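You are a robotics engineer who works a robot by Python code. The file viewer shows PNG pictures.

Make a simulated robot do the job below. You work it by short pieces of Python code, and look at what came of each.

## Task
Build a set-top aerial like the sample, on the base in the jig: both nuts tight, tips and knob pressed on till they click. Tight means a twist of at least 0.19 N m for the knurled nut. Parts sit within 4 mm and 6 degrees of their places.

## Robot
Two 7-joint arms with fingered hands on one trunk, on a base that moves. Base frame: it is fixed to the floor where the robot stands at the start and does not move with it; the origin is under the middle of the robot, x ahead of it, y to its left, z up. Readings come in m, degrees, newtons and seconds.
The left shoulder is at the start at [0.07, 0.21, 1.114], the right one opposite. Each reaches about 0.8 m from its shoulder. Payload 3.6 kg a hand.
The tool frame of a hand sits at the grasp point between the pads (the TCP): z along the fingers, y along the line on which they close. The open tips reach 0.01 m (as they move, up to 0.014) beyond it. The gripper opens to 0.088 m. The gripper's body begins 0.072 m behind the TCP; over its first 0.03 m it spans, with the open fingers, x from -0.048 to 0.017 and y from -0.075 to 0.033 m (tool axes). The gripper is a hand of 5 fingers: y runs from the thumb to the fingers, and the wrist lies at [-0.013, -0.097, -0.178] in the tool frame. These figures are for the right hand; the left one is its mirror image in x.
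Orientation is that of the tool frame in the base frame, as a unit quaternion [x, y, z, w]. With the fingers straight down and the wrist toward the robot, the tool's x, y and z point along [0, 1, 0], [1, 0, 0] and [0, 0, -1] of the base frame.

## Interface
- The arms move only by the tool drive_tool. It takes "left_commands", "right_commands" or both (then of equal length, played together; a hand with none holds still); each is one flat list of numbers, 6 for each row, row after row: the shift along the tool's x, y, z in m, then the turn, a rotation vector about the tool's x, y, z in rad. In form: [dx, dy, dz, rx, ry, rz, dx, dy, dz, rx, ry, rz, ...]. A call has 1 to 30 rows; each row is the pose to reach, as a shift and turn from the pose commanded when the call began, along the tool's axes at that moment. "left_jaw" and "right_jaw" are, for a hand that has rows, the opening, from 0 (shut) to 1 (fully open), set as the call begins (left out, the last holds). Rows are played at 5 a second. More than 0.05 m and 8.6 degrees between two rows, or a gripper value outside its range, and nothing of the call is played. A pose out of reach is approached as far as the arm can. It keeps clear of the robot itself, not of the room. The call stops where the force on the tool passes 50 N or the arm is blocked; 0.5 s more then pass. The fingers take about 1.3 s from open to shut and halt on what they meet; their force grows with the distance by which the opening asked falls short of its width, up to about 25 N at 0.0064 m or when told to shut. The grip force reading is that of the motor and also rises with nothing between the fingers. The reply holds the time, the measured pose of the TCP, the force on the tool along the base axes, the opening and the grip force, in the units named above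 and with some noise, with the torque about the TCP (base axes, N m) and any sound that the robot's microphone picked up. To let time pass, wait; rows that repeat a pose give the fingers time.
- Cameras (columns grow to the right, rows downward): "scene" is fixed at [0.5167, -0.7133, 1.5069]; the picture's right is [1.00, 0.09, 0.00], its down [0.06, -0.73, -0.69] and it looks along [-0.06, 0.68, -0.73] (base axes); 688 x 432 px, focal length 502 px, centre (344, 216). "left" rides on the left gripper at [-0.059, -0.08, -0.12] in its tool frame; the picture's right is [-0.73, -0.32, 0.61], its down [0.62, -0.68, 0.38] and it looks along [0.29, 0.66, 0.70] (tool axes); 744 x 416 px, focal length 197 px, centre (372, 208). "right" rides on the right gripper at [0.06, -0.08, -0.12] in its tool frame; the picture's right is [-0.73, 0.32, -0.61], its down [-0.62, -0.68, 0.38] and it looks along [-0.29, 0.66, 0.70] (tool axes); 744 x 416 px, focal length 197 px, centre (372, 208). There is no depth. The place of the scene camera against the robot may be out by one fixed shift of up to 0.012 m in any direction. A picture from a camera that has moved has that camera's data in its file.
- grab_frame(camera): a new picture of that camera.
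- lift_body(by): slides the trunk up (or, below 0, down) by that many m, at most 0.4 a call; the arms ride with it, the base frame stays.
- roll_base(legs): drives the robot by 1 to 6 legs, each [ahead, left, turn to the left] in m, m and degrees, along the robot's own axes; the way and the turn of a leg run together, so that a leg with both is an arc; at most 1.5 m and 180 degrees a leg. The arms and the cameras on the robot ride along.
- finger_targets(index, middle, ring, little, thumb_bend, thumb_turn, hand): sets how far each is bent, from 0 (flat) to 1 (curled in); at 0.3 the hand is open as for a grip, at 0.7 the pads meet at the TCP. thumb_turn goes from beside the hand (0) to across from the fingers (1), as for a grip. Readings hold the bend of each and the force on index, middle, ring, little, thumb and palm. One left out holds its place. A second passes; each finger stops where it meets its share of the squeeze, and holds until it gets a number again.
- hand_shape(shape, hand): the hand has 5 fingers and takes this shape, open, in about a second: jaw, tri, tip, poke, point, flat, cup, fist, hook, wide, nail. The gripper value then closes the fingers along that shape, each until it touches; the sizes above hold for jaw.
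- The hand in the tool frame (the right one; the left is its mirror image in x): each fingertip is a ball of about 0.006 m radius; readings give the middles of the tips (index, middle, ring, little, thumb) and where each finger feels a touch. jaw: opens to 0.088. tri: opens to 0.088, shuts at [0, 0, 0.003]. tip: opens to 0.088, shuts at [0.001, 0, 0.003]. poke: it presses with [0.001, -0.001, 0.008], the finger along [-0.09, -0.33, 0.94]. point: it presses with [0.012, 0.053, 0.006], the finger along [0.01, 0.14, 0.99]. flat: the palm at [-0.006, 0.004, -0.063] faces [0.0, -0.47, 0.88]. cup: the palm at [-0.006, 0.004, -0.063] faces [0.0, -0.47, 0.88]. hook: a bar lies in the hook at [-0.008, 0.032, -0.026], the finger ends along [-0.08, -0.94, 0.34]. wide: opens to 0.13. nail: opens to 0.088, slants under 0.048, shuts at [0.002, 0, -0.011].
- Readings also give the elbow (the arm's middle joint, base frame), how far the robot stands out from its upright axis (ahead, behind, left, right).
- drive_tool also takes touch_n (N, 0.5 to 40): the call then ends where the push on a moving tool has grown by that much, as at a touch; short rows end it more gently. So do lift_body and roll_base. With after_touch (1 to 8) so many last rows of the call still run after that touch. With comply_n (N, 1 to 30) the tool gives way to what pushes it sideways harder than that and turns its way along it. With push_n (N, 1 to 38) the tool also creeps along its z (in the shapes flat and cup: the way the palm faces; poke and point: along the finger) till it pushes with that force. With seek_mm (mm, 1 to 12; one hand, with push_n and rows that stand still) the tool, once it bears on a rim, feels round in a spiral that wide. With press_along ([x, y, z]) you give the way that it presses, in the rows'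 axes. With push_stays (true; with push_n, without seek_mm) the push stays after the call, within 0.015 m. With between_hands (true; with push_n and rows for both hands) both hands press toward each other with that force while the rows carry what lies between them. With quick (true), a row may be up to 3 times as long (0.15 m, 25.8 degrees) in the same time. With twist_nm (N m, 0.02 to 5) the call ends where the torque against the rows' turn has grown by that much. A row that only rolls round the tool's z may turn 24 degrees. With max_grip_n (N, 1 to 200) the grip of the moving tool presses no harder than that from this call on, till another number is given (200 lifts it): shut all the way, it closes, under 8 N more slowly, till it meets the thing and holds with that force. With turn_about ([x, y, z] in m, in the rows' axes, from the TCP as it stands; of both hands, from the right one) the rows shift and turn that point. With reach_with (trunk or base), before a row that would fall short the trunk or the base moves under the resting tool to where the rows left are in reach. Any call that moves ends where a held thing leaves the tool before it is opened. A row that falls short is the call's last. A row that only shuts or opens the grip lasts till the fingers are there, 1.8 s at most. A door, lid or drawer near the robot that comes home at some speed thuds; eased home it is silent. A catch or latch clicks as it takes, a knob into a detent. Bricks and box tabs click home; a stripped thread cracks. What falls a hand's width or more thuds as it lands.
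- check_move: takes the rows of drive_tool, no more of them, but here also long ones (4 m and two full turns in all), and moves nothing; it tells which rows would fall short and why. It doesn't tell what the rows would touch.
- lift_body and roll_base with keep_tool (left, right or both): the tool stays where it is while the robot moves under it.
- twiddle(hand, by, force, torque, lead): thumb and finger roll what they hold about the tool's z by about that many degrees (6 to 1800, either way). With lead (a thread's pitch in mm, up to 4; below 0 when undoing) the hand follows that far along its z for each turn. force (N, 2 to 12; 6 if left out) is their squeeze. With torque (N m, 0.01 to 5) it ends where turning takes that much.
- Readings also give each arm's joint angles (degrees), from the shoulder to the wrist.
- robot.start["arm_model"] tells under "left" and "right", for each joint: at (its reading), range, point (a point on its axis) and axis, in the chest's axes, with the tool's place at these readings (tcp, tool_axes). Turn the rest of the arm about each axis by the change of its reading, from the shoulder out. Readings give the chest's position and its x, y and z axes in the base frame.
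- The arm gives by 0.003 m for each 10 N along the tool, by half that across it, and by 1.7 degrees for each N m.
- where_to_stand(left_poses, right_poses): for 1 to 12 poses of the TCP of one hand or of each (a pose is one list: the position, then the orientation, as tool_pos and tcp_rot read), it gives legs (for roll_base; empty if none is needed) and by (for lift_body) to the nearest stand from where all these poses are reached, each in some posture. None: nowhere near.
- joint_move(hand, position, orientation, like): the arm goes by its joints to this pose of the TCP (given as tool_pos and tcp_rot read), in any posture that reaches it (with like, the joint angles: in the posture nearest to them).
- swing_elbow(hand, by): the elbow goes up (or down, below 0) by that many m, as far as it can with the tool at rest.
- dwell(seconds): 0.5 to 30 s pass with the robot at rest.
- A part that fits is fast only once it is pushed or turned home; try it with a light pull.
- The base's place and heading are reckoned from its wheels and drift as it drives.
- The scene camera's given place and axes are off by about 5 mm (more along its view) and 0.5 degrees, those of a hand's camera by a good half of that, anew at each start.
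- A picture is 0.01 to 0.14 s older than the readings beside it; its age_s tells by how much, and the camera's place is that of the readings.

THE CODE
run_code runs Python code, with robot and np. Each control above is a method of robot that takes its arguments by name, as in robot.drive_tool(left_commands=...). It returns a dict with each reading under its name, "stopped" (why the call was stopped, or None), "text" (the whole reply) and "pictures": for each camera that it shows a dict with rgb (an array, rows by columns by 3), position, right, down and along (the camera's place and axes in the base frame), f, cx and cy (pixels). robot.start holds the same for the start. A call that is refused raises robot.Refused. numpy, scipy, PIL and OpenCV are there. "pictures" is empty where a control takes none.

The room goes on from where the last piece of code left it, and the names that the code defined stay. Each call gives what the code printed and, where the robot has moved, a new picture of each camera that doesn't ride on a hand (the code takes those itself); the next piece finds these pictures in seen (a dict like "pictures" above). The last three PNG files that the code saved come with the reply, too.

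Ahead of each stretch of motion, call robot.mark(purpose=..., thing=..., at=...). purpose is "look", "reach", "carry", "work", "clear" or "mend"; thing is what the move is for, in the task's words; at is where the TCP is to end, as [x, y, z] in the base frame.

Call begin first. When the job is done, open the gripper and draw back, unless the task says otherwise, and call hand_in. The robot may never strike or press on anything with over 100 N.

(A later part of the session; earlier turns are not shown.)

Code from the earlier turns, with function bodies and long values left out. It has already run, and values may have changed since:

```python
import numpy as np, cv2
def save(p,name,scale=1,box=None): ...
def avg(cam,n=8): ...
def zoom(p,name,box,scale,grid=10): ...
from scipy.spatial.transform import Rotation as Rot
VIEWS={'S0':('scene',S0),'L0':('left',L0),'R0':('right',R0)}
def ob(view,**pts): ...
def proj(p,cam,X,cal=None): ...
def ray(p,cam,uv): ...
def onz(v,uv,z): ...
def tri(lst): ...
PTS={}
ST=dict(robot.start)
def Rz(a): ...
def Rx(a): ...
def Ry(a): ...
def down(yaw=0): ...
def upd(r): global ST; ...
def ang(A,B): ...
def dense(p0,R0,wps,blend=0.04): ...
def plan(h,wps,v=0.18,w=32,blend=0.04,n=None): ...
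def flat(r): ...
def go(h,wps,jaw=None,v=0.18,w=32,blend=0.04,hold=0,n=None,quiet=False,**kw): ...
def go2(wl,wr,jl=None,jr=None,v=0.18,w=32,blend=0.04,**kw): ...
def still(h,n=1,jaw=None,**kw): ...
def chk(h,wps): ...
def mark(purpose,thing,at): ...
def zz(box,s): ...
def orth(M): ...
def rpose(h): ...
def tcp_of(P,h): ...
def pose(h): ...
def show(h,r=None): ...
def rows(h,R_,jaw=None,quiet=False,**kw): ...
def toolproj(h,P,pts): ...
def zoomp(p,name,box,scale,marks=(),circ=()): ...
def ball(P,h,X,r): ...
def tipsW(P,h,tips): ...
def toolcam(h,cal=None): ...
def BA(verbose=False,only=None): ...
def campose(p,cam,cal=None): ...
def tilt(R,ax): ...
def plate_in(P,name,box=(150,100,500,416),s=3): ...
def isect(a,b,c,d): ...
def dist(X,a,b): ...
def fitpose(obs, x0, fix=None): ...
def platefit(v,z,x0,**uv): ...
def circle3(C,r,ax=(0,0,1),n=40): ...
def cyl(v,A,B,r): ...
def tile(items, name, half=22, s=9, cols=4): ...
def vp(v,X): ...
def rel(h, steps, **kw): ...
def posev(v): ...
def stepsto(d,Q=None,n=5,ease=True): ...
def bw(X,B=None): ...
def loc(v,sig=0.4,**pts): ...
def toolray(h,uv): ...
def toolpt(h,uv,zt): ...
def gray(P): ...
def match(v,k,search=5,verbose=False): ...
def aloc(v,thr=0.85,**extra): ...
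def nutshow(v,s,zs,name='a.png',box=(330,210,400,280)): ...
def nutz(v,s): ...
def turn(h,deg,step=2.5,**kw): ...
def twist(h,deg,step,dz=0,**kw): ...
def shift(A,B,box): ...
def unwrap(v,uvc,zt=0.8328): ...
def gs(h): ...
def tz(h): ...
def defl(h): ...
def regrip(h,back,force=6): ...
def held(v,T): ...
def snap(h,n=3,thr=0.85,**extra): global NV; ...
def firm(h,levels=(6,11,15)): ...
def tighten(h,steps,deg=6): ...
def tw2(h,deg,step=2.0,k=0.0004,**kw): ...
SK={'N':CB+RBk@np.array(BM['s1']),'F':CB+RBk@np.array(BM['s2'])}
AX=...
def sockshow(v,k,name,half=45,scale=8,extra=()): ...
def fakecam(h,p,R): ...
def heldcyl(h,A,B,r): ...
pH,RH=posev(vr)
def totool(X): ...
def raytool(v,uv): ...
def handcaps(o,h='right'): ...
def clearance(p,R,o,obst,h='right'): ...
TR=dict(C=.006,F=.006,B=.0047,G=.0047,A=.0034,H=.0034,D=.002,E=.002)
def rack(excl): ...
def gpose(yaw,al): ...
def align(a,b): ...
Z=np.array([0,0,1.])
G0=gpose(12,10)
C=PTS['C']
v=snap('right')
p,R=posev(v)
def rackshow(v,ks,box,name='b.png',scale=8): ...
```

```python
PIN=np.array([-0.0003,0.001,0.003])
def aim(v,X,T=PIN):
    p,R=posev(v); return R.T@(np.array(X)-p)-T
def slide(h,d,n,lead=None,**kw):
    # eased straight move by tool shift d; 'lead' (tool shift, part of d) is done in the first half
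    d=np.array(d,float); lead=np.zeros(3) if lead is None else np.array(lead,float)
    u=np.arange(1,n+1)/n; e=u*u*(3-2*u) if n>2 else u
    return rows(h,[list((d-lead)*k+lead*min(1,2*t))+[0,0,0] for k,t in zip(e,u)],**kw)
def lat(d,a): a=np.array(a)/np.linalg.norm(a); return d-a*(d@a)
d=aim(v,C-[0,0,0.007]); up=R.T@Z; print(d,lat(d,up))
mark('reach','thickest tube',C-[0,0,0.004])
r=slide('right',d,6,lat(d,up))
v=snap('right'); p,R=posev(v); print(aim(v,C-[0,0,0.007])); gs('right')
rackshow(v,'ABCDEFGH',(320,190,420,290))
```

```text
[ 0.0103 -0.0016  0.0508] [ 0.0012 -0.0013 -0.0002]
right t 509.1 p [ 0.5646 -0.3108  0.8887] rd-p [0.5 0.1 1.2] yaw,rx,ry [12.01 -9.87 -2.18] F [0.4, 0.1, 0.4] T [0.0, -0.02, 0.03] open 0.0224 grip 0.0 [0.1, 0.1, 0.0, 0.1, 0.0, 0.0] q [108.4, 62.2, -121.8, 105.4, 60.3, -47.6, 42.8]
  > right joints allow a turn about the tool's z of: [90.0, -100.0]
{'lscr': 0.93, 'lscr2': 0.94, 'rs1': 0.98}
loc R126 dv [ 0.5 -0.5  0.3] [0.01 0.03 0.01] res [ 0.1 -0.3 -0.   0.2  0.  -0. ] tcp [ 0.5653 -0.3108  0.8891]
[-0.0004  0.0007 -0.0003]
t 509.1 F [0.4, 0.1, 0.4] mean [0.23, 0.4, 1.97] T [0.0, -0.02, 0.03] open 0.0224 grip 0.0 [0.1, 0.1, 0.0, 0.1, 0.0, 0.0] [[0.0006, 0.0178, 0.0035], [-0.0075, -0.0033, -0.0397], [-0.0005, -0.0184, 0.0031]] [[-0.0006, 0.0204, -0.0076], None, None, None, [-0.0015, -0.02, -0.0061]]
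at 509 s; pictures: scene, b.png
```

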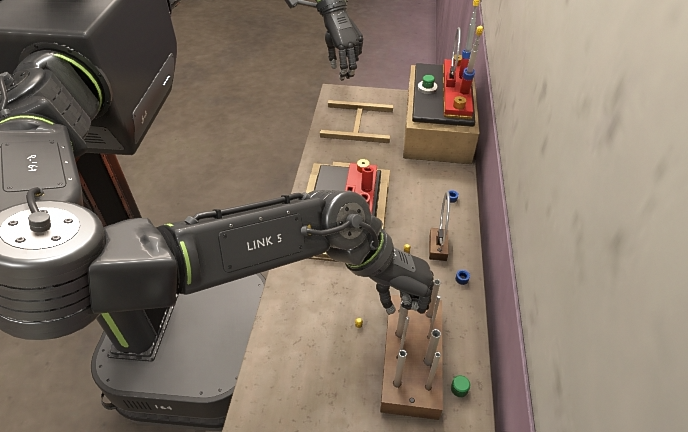

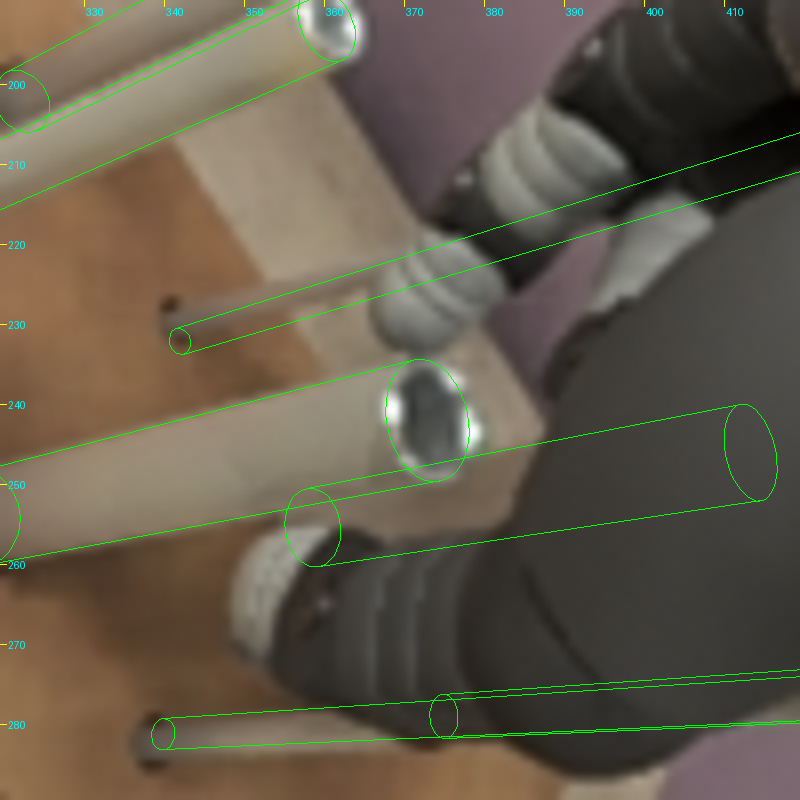

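```python
ST.pop('right_touch',None)
r=rows('right',[[0]*6]*5,jaw=0,max_grip_n=4,quiet=True); gs('right')
v=snap('right'); rackshow(v,'C',(320,200,400,280),scale=10)
```

```text
t 510.8 F [-0.3, 0.9, 0.6] mean [-0.06, 0.09, 0.24] T [0.01, -0.01, 0.0] open 0.0025 grip 3.8 [5.1, 0.1, 0.0, 0.0, 5.0, 0.0] [[0.0009, 0.0084, 0.0034], [-0.0068, -0.003, -0.0447], [0.0002, -0.0121, 0.0019]] [[0.0006, 0.0054, 0.0036], None, None, None, [-0.0002, -0.0071, 0.0029]]
{'lscr': 0.94, 'lscr2': 0.94, 'rs1': 0.97}
loc R127 dv [ 0.2 -0.6  0.2] [0.02 0.01 0.  ] res [ 0.2 -0.1 -0.1  0.1  0.  -0.1] tcp [ 0.5652 -0.3102  0.8894]
at 511 s; pictures: scene, b.png
```

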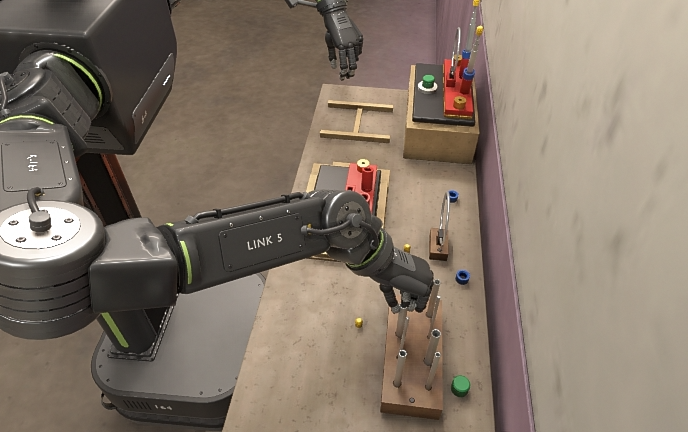

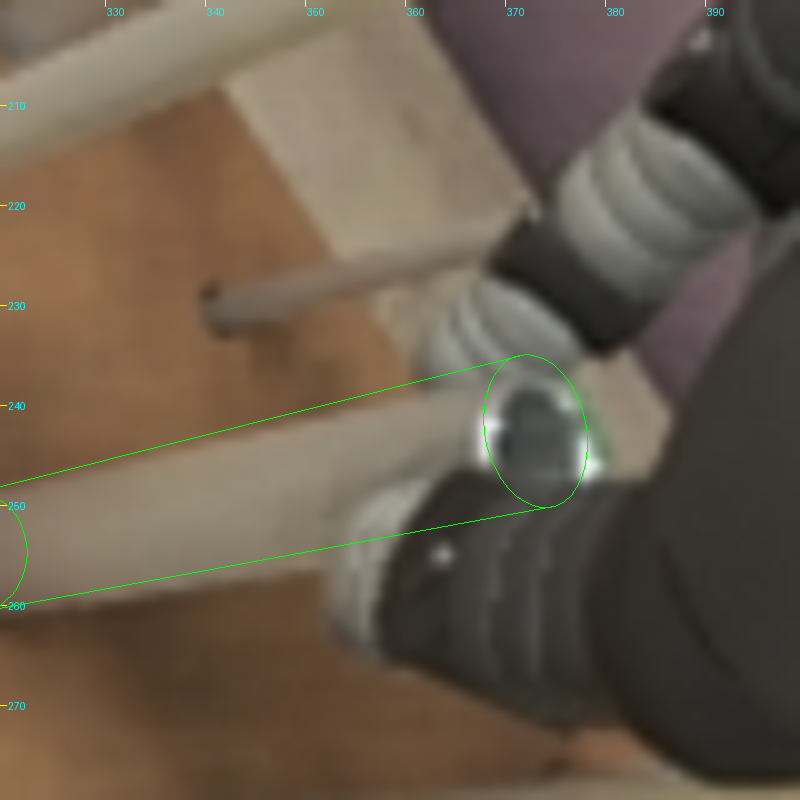

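```python
mark('carry','thickest tube',SK['F']+AX['F']*0.067)
p,R=posev(v); up=R.T@Z
r=slide('right',up*0.048,6); gs('right')
v=snap('right'); p,R=posev(v)
TT=toolpt('right',(373.3,244.3),-0.004); print(TT)
dn=-R.T@Z
zoomp(VIEWS[v][1],'b.png',(280,210,400,290),10,[],heldcyl('right',TT,TT+dn*0.110,0.006))
S=avg('scene',3); VIEWS['S']=('scene',S)
zoomp(S,'a.png',(370,260,450,350),10,[],cyl('S',p+R@TT,p+R@(TT+dn*0.11),0.006))
```

```text
right t 512.6 p [ 0.5654 -0.311   0.9375] rd-p [1.  0.9 0.9] yaw,rx,ry [11.99 -9.95 -2.25] F [0.1, -0.2, 0.0] T [0.01, 0.01, -0.01] open 0.0043 grip 3.6 [5.0, 0.0, 0.0, 0.1, 5.0, 0.0] q [113.2, 63.1, -118.6, 105.9, 67.3, -53.0, 37.2]
  > right joints allow a turn about the tool's z of: [80.0, -90.0]
t 512.6 F [0.1, -0.2, 0.0] mean [-0.06, 0.09, 0.24] T [0.01, 0.01, -0.01] open 0.0043 grip 3.6 [5.0, 0.0, 0.0, 0.1, 5.0, 0.0] [[0.0009, 0.0084, 0.0034], [-0.0065, -0.0017, -0.0469], [0.0012, -0.0118, 0.0015]] [[0.0005, 0.0045, 0.0039], None, None, None, [0.001, -0.007, 0.0028]]
{'lscr': 0.9, 'lscr2': 0.92, 'rs1': 0.97}
loc R128 dv [-0.  -0.8 -0.1] [ 0.04 -0.    0.02] res [ 0.1 -0.  -0.1 -0.  -0.  -0.1] tcp [ 0.5658 -0.3102  0.9378]
[-0.0025  0.0004 -0.004 ]
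at 513 s; pictures: scene, b.png, a.png
```

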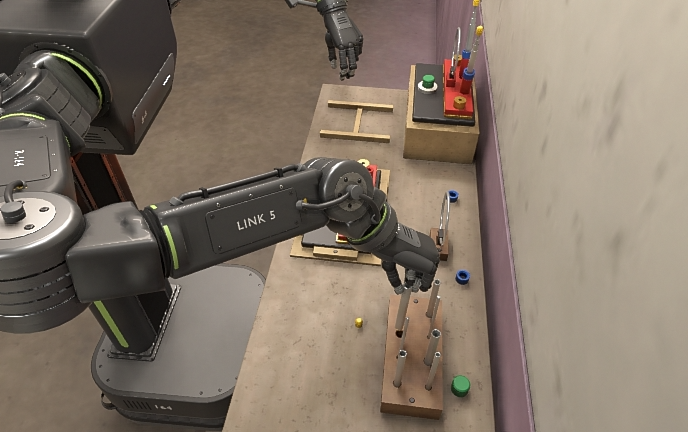

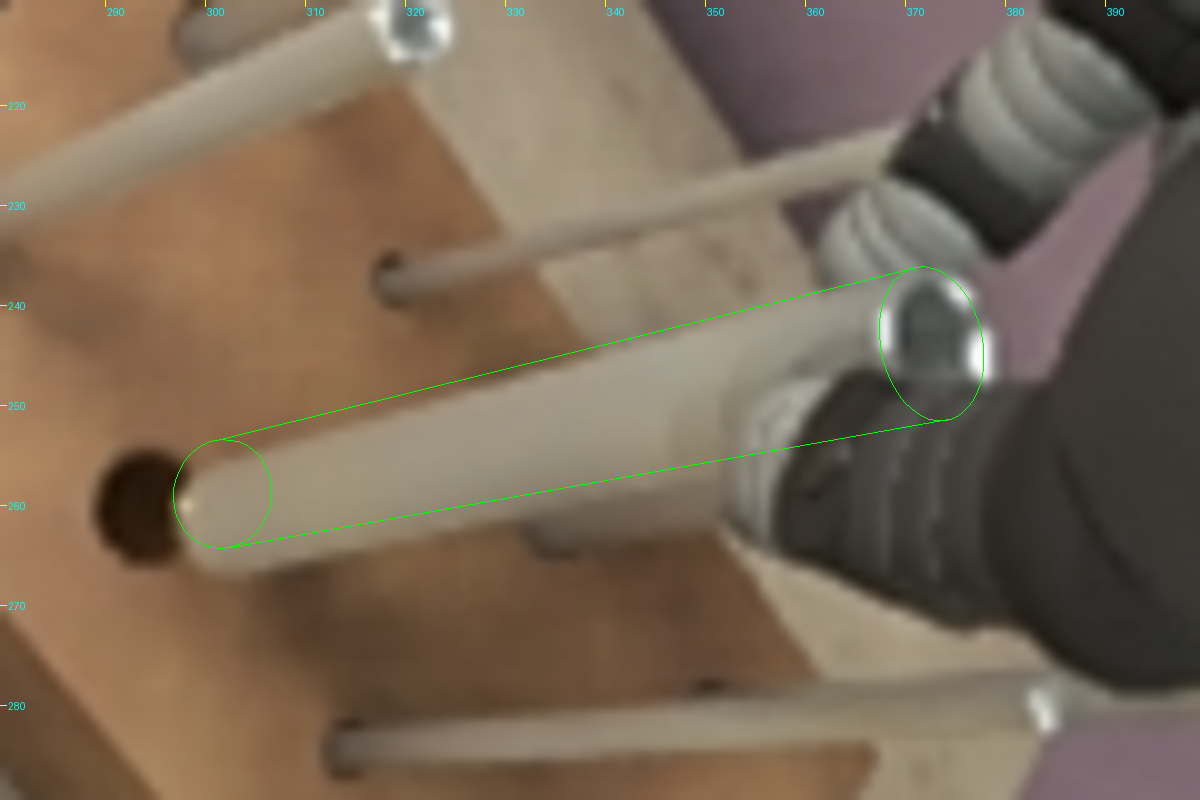

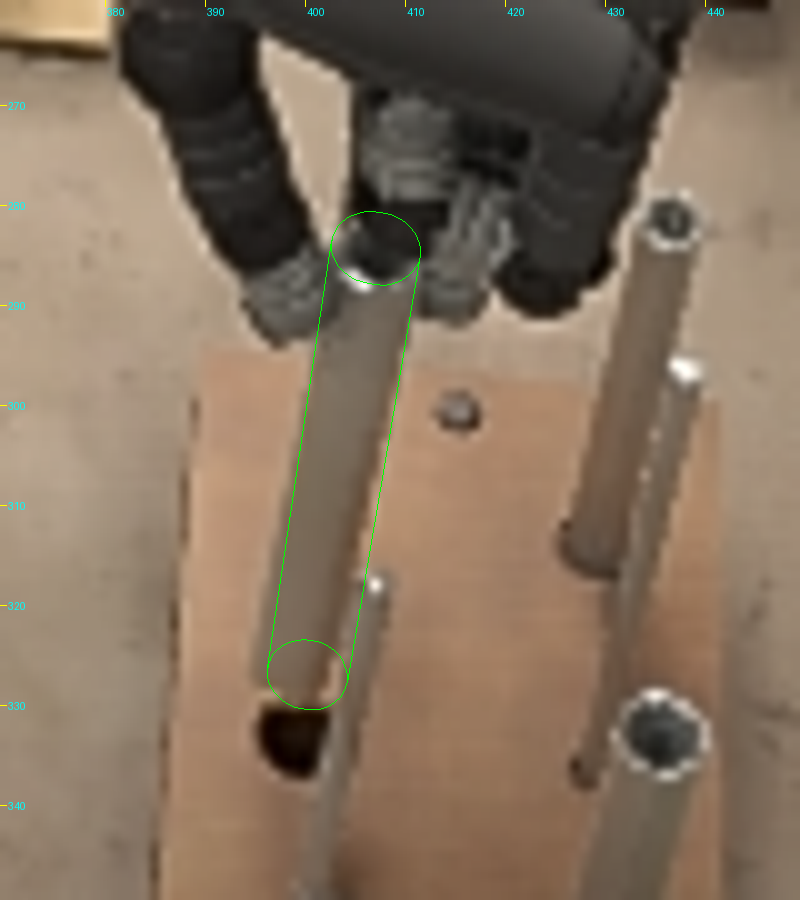

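```python
def tube_in_hand(top,bot_uv,L,h='right'):
    o,d=toolray(h,bot_uv); b=(o-top)@d; c=(o-top)@(o-top)-L*L; t=-b+np.sqrt(b*b-c); return o+d*t
TB=tube_in_hand(TT,(302.5,261.5),0.110); print(TB)
def holdpose(top,bot,X,ax,R0):
    # tool pose that puts the held axis along ax with its lower end at X, nearest to R0
    u=R0@(top-bot); R=align(u,ax)@R0; return np.array(X)-R@bot,R
pT,RT=holdpose(TT,TB,SK['F']+AX['F']*0.012,AX['F'],align(Z,AX['F'])@gpose(8,10)); print(pT)
r=go('right',[(np.array([0.535,-0.303,0.975]),G0),(np.array([0.505,-0.12,1.005]),gpose(10,16)),(pT+AX['F']*0.022,RT),(pT,RT)],v=0.17); gs('right')
v=snap('right'); p,R=posev(v); save(VIEWS[v][1],'a.png',2)
def insshow(v,top,bot,r,M,ax,rm,name='b.png',half=30,scale=14):
    c=vp(v,M); box=(int(c[0]-half),int(c[1]-half),int(c[0]+half),int(c[1]+half)); cam,P=VIEWS[v]
    zoomp(P,name,box,scale,[vp(v,M),proj(toolcam(cam),cam,bot)],heldcyl(cam,top,bot,r)+cyl(v,M,M-ax*0.04,rm))
insshow(v,TT,TB,0.006,SK['F'],AX['F'],0.011)
```

```text
[ 0.0154 -0.0018  0.1045]
[0.499  0.0354 0.9737]
right t 516.7 p [0.4987 0.0358 0.9742] rd-p [0.8 0.2 1.5] yaw,rx,ry [  8.87 -21.02  -1.96] F [0.4, -0.3, 0.5] T [-0.04, 0.03, 0.0] open 0.0047 grip 3.8 [4.9, 0.1, 0.0, 0.1, 4.7, 0.0] q [125.5, -0.8, -120.0, 98.8, 83.2, -72.4, 82.4]
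  > right joints allow a turn about the tool's z of: [30.0, -110.0]
t 516.7 F [0.4, -0.3, 0.5] mean [-0.06, 0.09, 0.24] T [-0.04, 0.03, 0.0] open 0.0047 grip 3.8 [4.9, 0.1, 0.0, 0.1, 4.7, 0.0] [[0.0009, 0.0084, 0.0034], [-0.0065, -0.0017, -0.0469], [0.0009, -0.0112, 0.0026]] [[0.0015, 0.0048, 0.0045], None, None, None, [0.0012, -0.0064, 0.0035]]
{'scrN': 0.85, 'scrF': 0.97, 'rs1': 0.91}
loc R129 dv [-0.1 -0.1  0.2] [ 0.02 -0.02  0.  ] res [ 0.1 -0.  -0.   0.  -0.2 -0. ] tcp [0.499  0.0359 0.974 ]
at 517 s; pictures: scene, a.png, b.png
```

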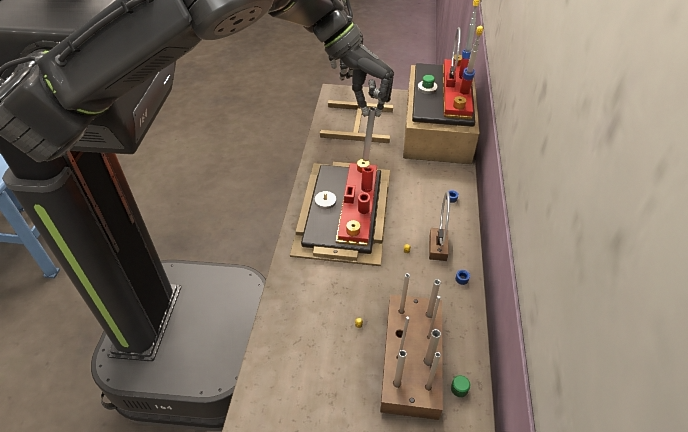

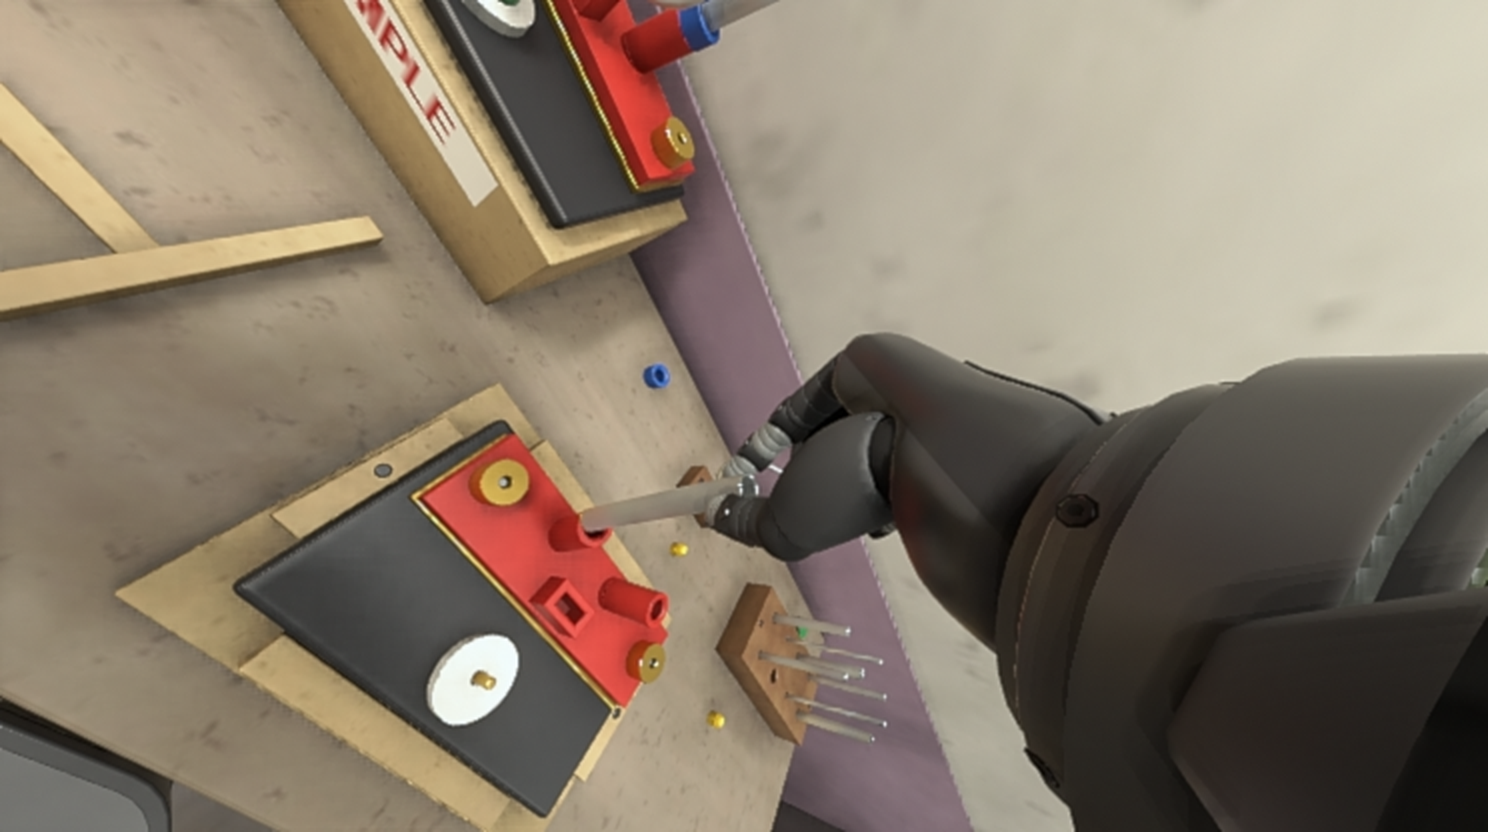

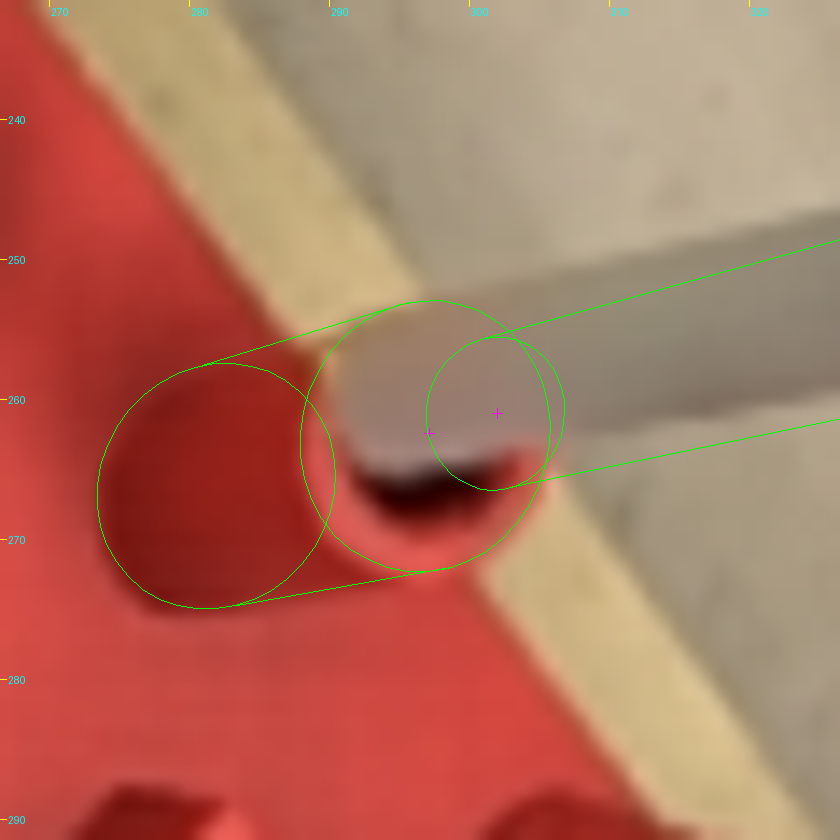

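```python
TB=tube_in_hand(TT,(295.4,259.8),0.110); print(TB)
WT,WB=p+R@TT,p+R@TB; print(WT,WB,'rel',lat(WB-SK['F'],AX['F']),(WB-SK['F'])@AX['F'],'top rel',lat(WT-SK['F'],AX['F']))
zoomp(VIEWS[v][1],'b.png',(280,220,390,285),11,[],heldcyl('right',TT,TB,0.006))
VIEWS['S']=('scene',avg('scene',4)); vl=snap('left',4)
zoomp(VIEWS['S'][1],'a.png',(340,95,400,195),10,[],cyl('S',WT,WB,0.006)+cyl('S',SK['F'],SK['F']-AX['F']*.04,0.011))
c=vp(vl,WB); zoomp(VIEWS[vl][1],'c.png',(int(c[0]-60),int(c[1]-65),int(c[0]+30),int(c[1]+30)),10,[],cyl(vl,WT,WB,0.006)+cyl(vl,SK['F'],SK['F']-AX['F']*.04,0.011))
```

```text
[ 0.0234 -0.0051  0.1028]
[0.4995 0.0351 0.9786] [0.4939 0.02   0.8698] rel [-0.0047  0.008  -0.0017] 0.012742734391337572 top rel [-0.      0.0004 -0.0001]
{'scrF': 0.91}
loc L130 dv [-0.   0.2  0.1] [-0.01 -0.    0.  ] res [-0.   0.1] tcp [0.4196 0.2609 0.9201]
at 517 s; pictures: b.png, a.png, c.png
```

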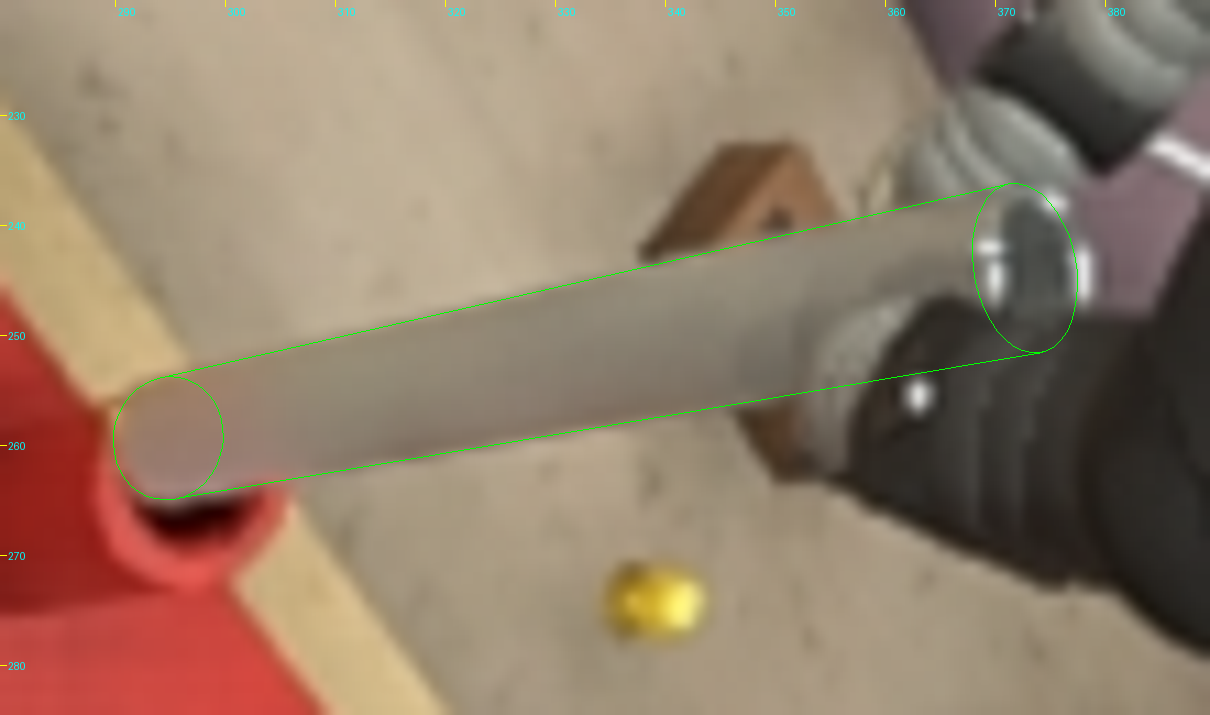

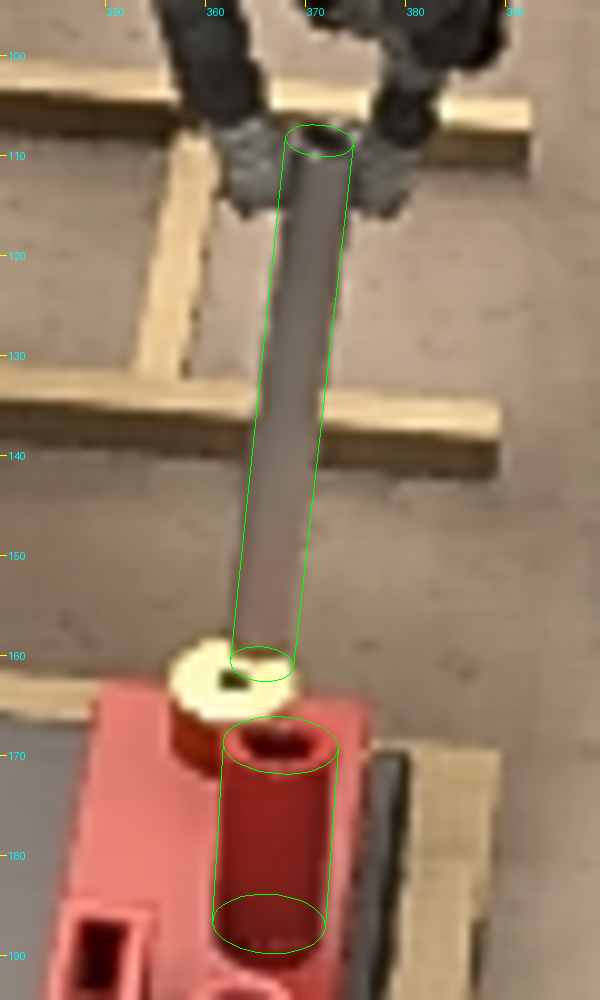

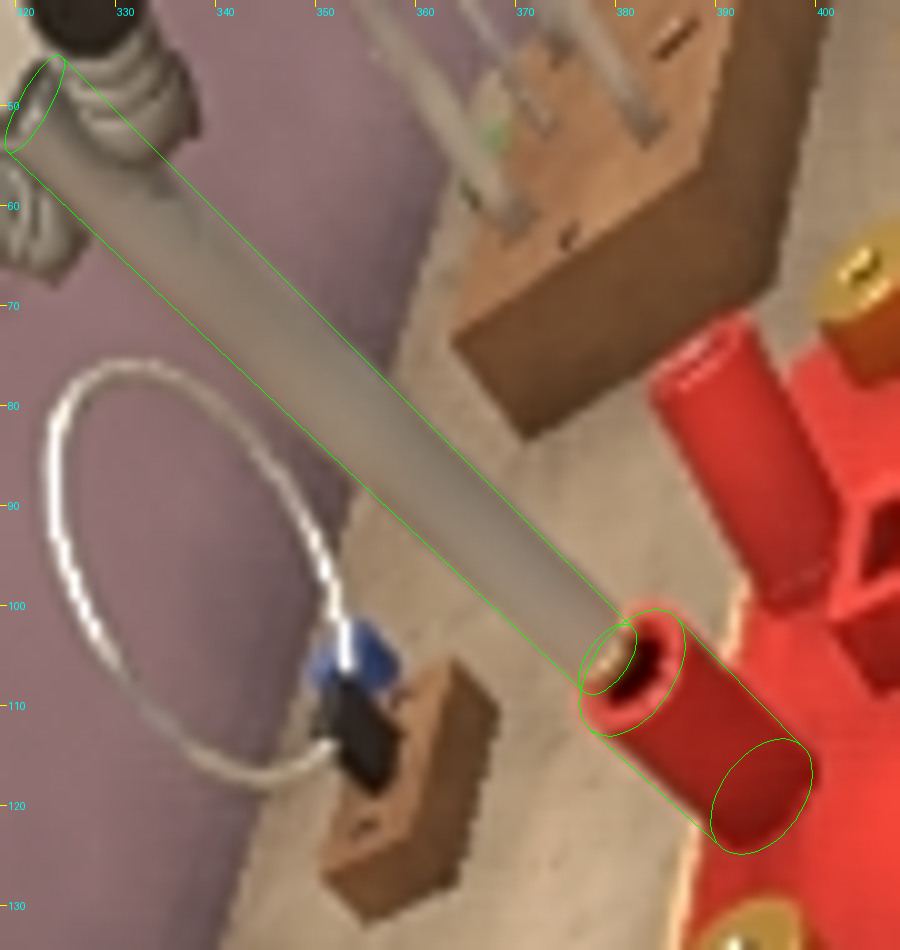

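```python
TT=toolpt('right',(374.2,244.0),-0.004)
items=[]
for L in (0.106,0.103):
    TB=tube_in_hand(TT,(295.4,259.8),L); WT,WB=p+R@TT,p+R@TB; print(L,lat(WB-SK['F'],AX['F']),(WB-SK['F'])@AX['F'])
    for vv in (v,vl,'S'): items.append((vv,vp(vv,WB),cyl(vv,WT,WB,0.006)))
tile(items,'a.png',half=14,s=16,cols=3)
```

```text
0.106 [-0.0065  0.0093 -0.0019] 0.017175097741404202
0.103 [-0.0079  0.0101 -0.0021] 0.02039154118699363
at 517 s; pictures: a.png
```

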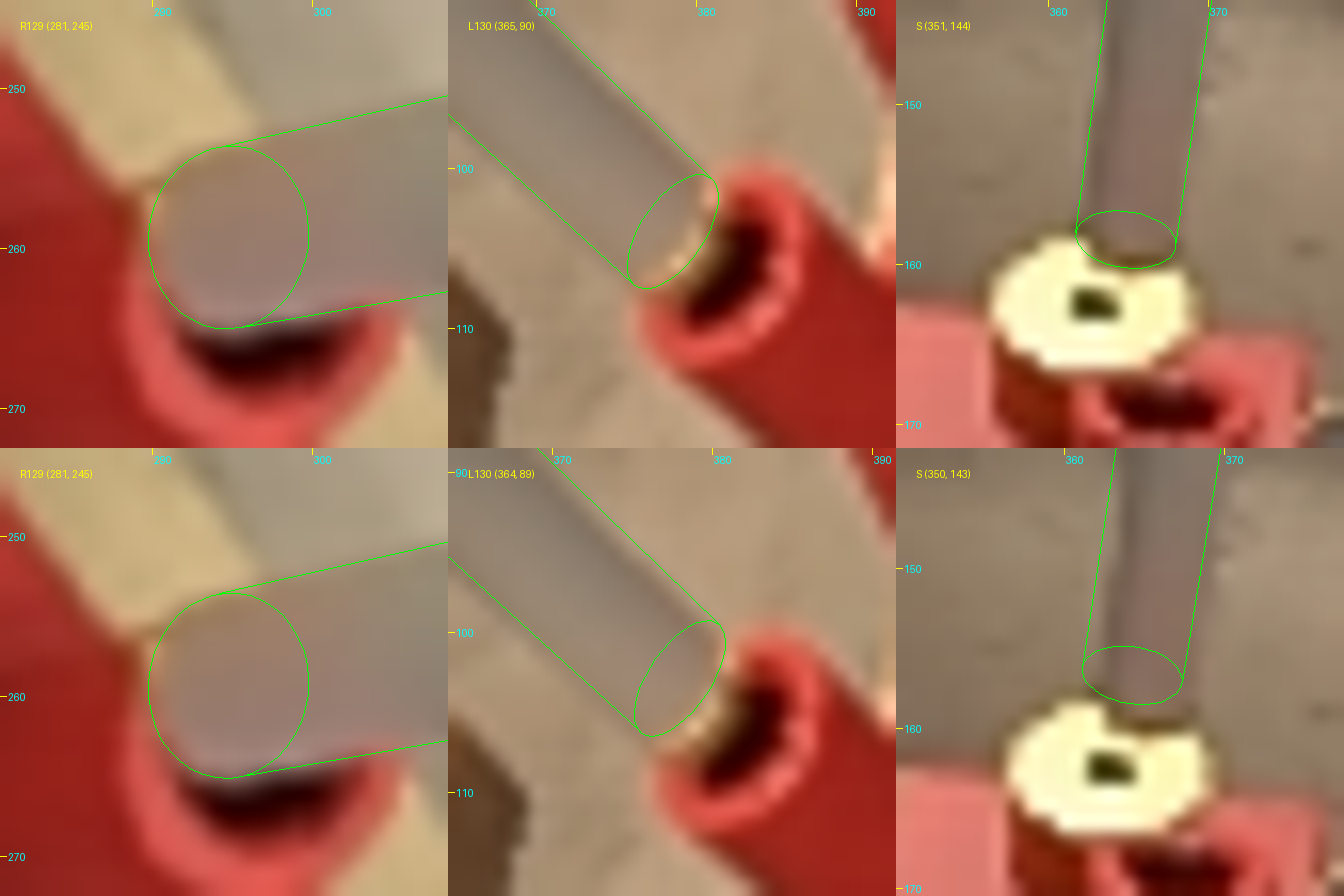

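```python
def moveto(v,pT,RT,n,h='right',**kw):
    # from the located pose of view v to the located target pose, by relative rows
    p,R=posev(v); d=R.T@(pT-p); rv=Rot.from_matrix(R.T@RT).as_rotvec()
    u=np.arange(1,n+1)/n; e=u*u*(3-2*u) if n>2 else u
    return rows(h,[np.r_[d*k,rv*k] for k in e],**kw)
LT=0.1075
TB=tube_in_hand(TT,(295.4,259.8),LT)
pT,RT=holdpose(TT,TB,SK['F']+AX['F']*0.005,AX['F'],R)
r=moveto(v,pT,RT,4); gs('right')
v=snap('right'); p,R=posev(v)
insshow(v,TT,TB,0.006,SK['F'],AX['F'],0.011,half=22,scale=18)
WT,WB=p+R@TT,p+R@TB; print(lat(WB-SK['F'],AX['F']),(WB-SK['F'])@AX['F'])
VIEWS['S']=('scene',avg('scene',4)); vl=snap('left',4)
tile([(vv,vp(vv,WB),cyl(vv,WT,WB,0.006)+cyl(vv,SK['F'],SK['F']-AX['F']*.04,0.011)) for vv in (vl,'S')],'a.png',half=16,s=16)
```

```text
right t 518.0 p [0.4973 0.0327 0.9637] rd-p [2.3 0.5 0.9] yaw,rx,ry [  9.78 -25.74  -5.96] F [0.2, -0.7, -0.2] T [-0.02, -0.02, 0.02] open 0.0034 grip 3.9 [4.4, 0.0, 0.0, 0.0, 4.5, 0.0] q [121.5, -2.3, -118.5, 99.6, 76.3, -79.4, 84.4]
  > right joints allow a turn about the tool's z of: [20.0, -120.0]
t 518.0 F [0.2, -0.7, -0.2] mean [-0.06, 0.09, 0.24] T [-0.02, -0.02, 0.02] open 0.0034 grip 3.9 [4.4, 0.0, 0.0, 0.0, 4.5, 0.0] [[0.0003, 0.0084, 0.0041], [-0.0065, -0.0017, -0.0469], [-0.0001, -0.0133, 0.0029]] [[0.0009, 0.0037, 0.0041], None, None, None, [0.0008, -0.0084, 0.0024]]
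{'scrN': 0.91, 'scrF': 0.97, 'lscr2': 0.86, 'rs1': 0.91}
loc R131 dv [-0.1 -0.6  0.3] [-0.01 -0.04  0.05] res [ 0.2  0.2  0.1 -0.2 -0.2 -0.1 -0.4  0. ] tcp [0.4978 0.0332 0.9635]
[-0.0003  0.     -0.    ] 0.004347541880209942
{'scrF': 0.89}
loc L132 dv [-0.1  0.2  0.1] [-0.01 -0.01  0.  ] res [-0.  0.] tcp [0.4198 0.2609 0.9201]
at 518 s; pictures: scene, b.png, a.png
```

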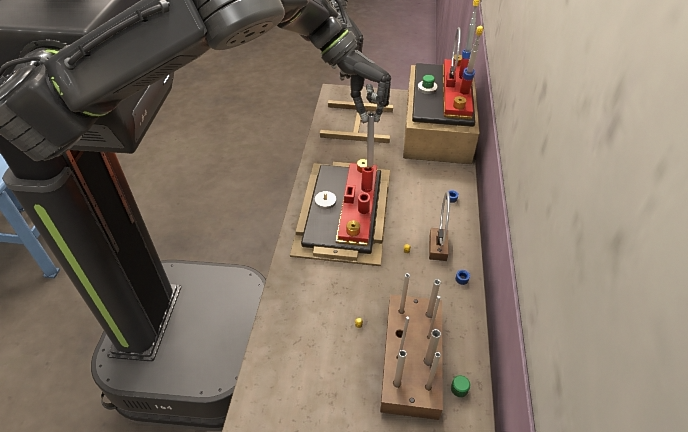

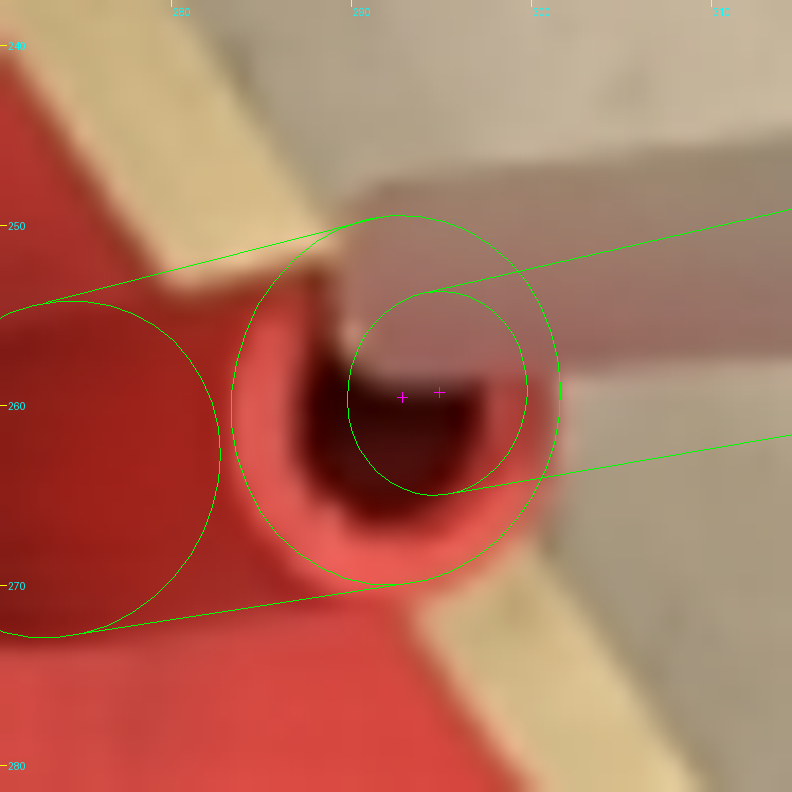

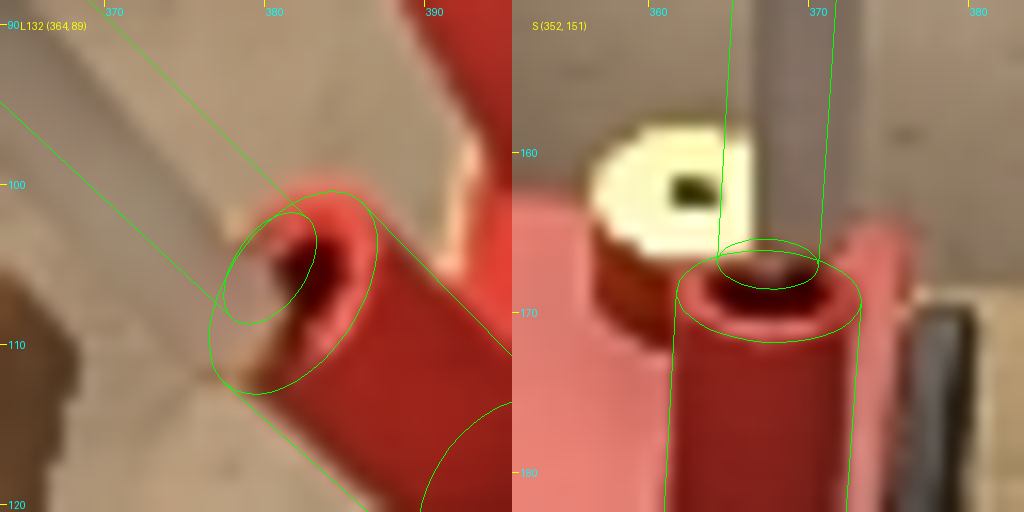

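```python
items=[(v,(295,256),heldcyl('right',TT,TB,0.006))]
for i in range(3):
    r=upd(robot.dwell(seconds=0.5)); gs('right'); vv=f'T{i}'; VIEWS[vv]=('right',avg('right',3)); items.append((vv,(295,256),heldcyl('right',TT,TB,0.006)))
tile(items,'a.png',half=18,s=11,cols=4)
tile([(it[0],(368,244),[]) for it in items],'b.png',half=22,s=9,cols=4)
```

```text
t 518.5 F [-0.1, -0.4, -0.3] mean [-0.02, -0.33, -0.13] T [0.03, -0.01, 0.01] open 0.0034 grip 4.3 [4.5, 0.0, 0.0, 0.0, 4.4, 0.1] [[0.0003, 0.0084, 0.0041], [-0.0065, -0.0017, -0.0469], [-0.0001, -0.0133, 0.0029]] [[0.0008, 0.0045, 0.0042], None, None, None, [0.0012, -0.0084, 0.0034]]
t 519.0 F [0.1, -0.5, 0.1] mean [-0.02, 0.23, -0.28] T [0.04, -0.01, -0.01] open 0.0034 grip 4.1 [4.4, 0.1, 0.0, 0.0, 4.3, 0.1] [[0.0003, 0.0084, 0.0041], [-0.0065, -0.0017, -0.0469], [-0.0001, -0.0133, 0.0029]] [[0.0013, 0.0036, 0.005], None, None, None, [0.0015, -0.008, 0.0033]]
t 519.5 F [-0.5, -0.2, -0.3] mean [0.12, -0.49, -0.35] T [0.01, -0.02, -0.01] open 0.0034 grip 4.1 [4.4, 0.0, 0.0, 0.1, 4.4, 0.0] [[0.0003, 0.0084, 0.0041], [-0.0065, -0.0017, -0.0469], [-0.0001, -0.0133, 0.0029]] [[0.0015, 0.0042, 0.0037], None, None, None, [0.0015, -0.0087, 0.003]]
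at 520 s; pictures: scene, a.png, b.png
```

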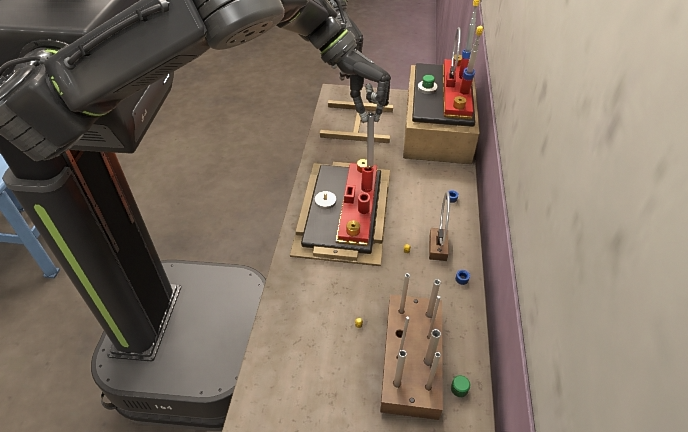

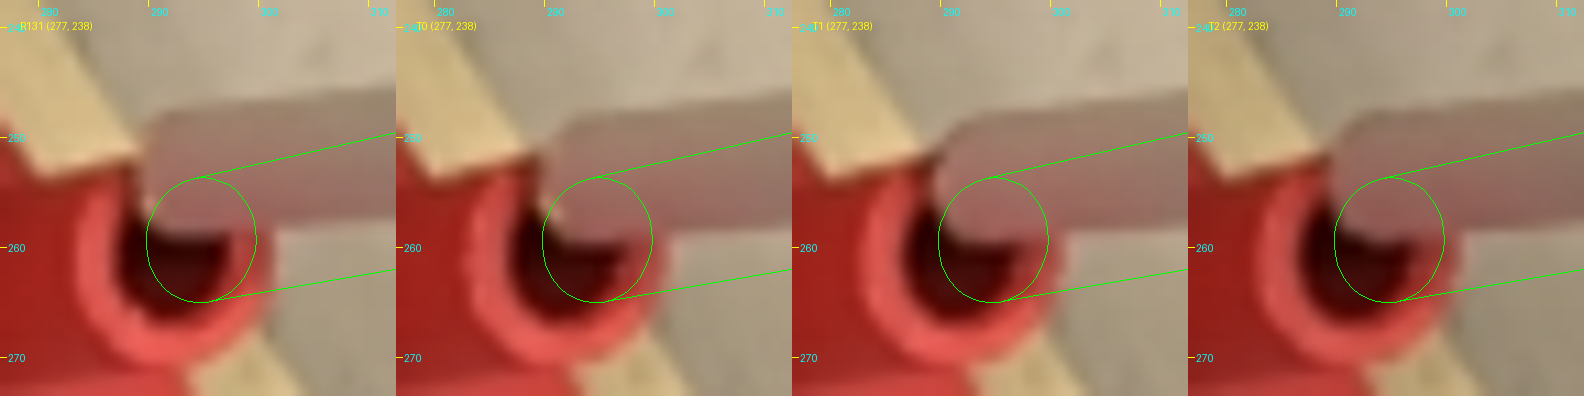

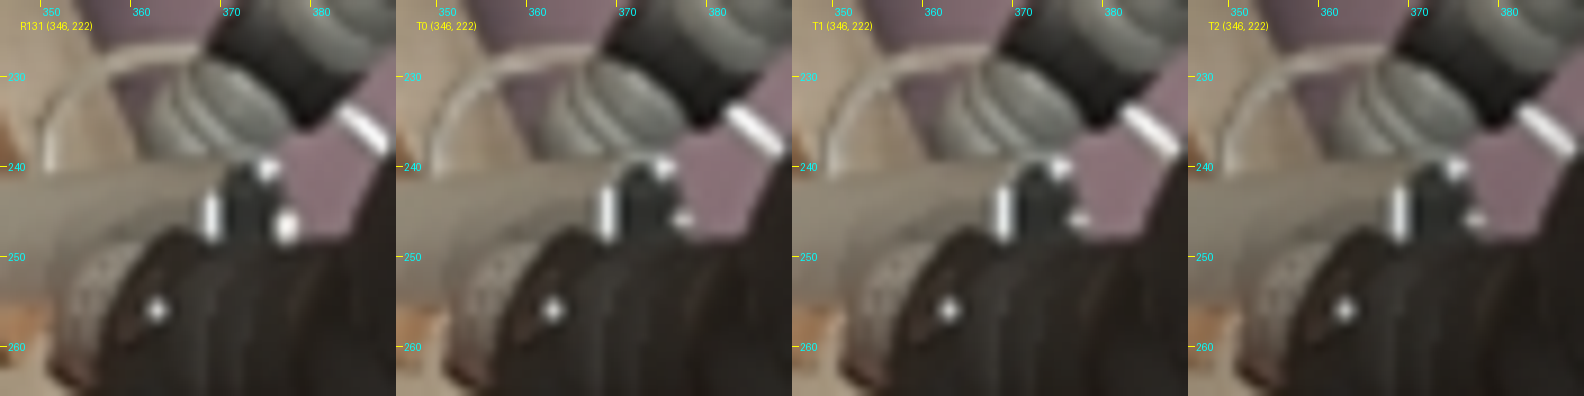

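```python
def onplane(v,uv,X0,n):
    cam,P=VIEWS[v]; o,d=ray(P,cam,uv); return o+d*((X0-o)@n)/(d@n)
v=snap('right'); p,R=posev(v)
M=onplane(v,(293.1,260.7),SK['F'],AX['F']); print(M,M-SK['F'])
TT=toolpt('right',(373.3,245.5),-0.0035); TB=tube_in_hand(TT,(294.8,254.0),LT); WT,WB=p+R@TT,p+R@TB
print('bot',lat(WB-M,AX['F']),(WB-M)@AX['F'],'top',lat(WT-M,AX['F']))
d=R.T@(M+AX['F']*0.0025-WB); r=slide('right',d,3)
v=snap('right'); p,R=posev(v); WT,WB=p+R@TT,p+R@TB; print('bot',lat(WB-M,AX['F']),(WB-M)@AX['F'],'top',lat(WT-M,AX['F']))
insshow(v,TT,TB,0.006,M,AX['F'],0.011,half=18,scale=20)
```

```text
{'scrN': 0.93, 'scrF': 0.97, 'lscr2': 0.9, 'rs1': 0.89}
loc R133 dv [ 0.3 -0.5  0.3] [ 0.05  0.01 -0.  ] res [ 0.2 -0.  -0.   0.   0.1 -0.2 -0.3  0. ] tcp [0.498  0.0331 0.9641]
[0.4984 0.0085 0.8592] [-0.     -0.0007  0.0002]
bot [ 0.0041  0.0052 -0.0011] 0.004681078093837583 top [-0.0016  0.0001 -0.    ]
right t 520.5 p [0.4933 0.0287 0.9639] rd-p [ 1.1 -0.3  1.2] yaw,rx,ry [  9.89 -25.74  -6.06] F [0.0, 0.2, 0.3] T [0.03, -0.03, -0.01] open 0.0034 grip 4.3 [4.4, 0.0, 0.0, 0.1, 4.4, 0.0] q [122.0, -1.3, -118.6, 101.6, 76.0, -79.5, 85.2]
  > right joints allow a turn about the tool's z of: [20.0, -120.0]
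{'scrN': 0.9, 'scrF': 0.97, 'lscr2': 0.88, 'rs1': 0.9}
loc R134 dv [0.2 0.1 1.2] [0.02 0.01 0.01] res [ 0.1 -0.1  0.1  0.1  0.1 -0.2 -0.4  0.2] tcp [0.4943 0.028  0.9636]
bot [ 0.0004  0.0004 -0.0001] 0.003050551140044187 top [-0.0052 -0.0047  0.0011]
at 521 s; pictures: scene, b.png
```

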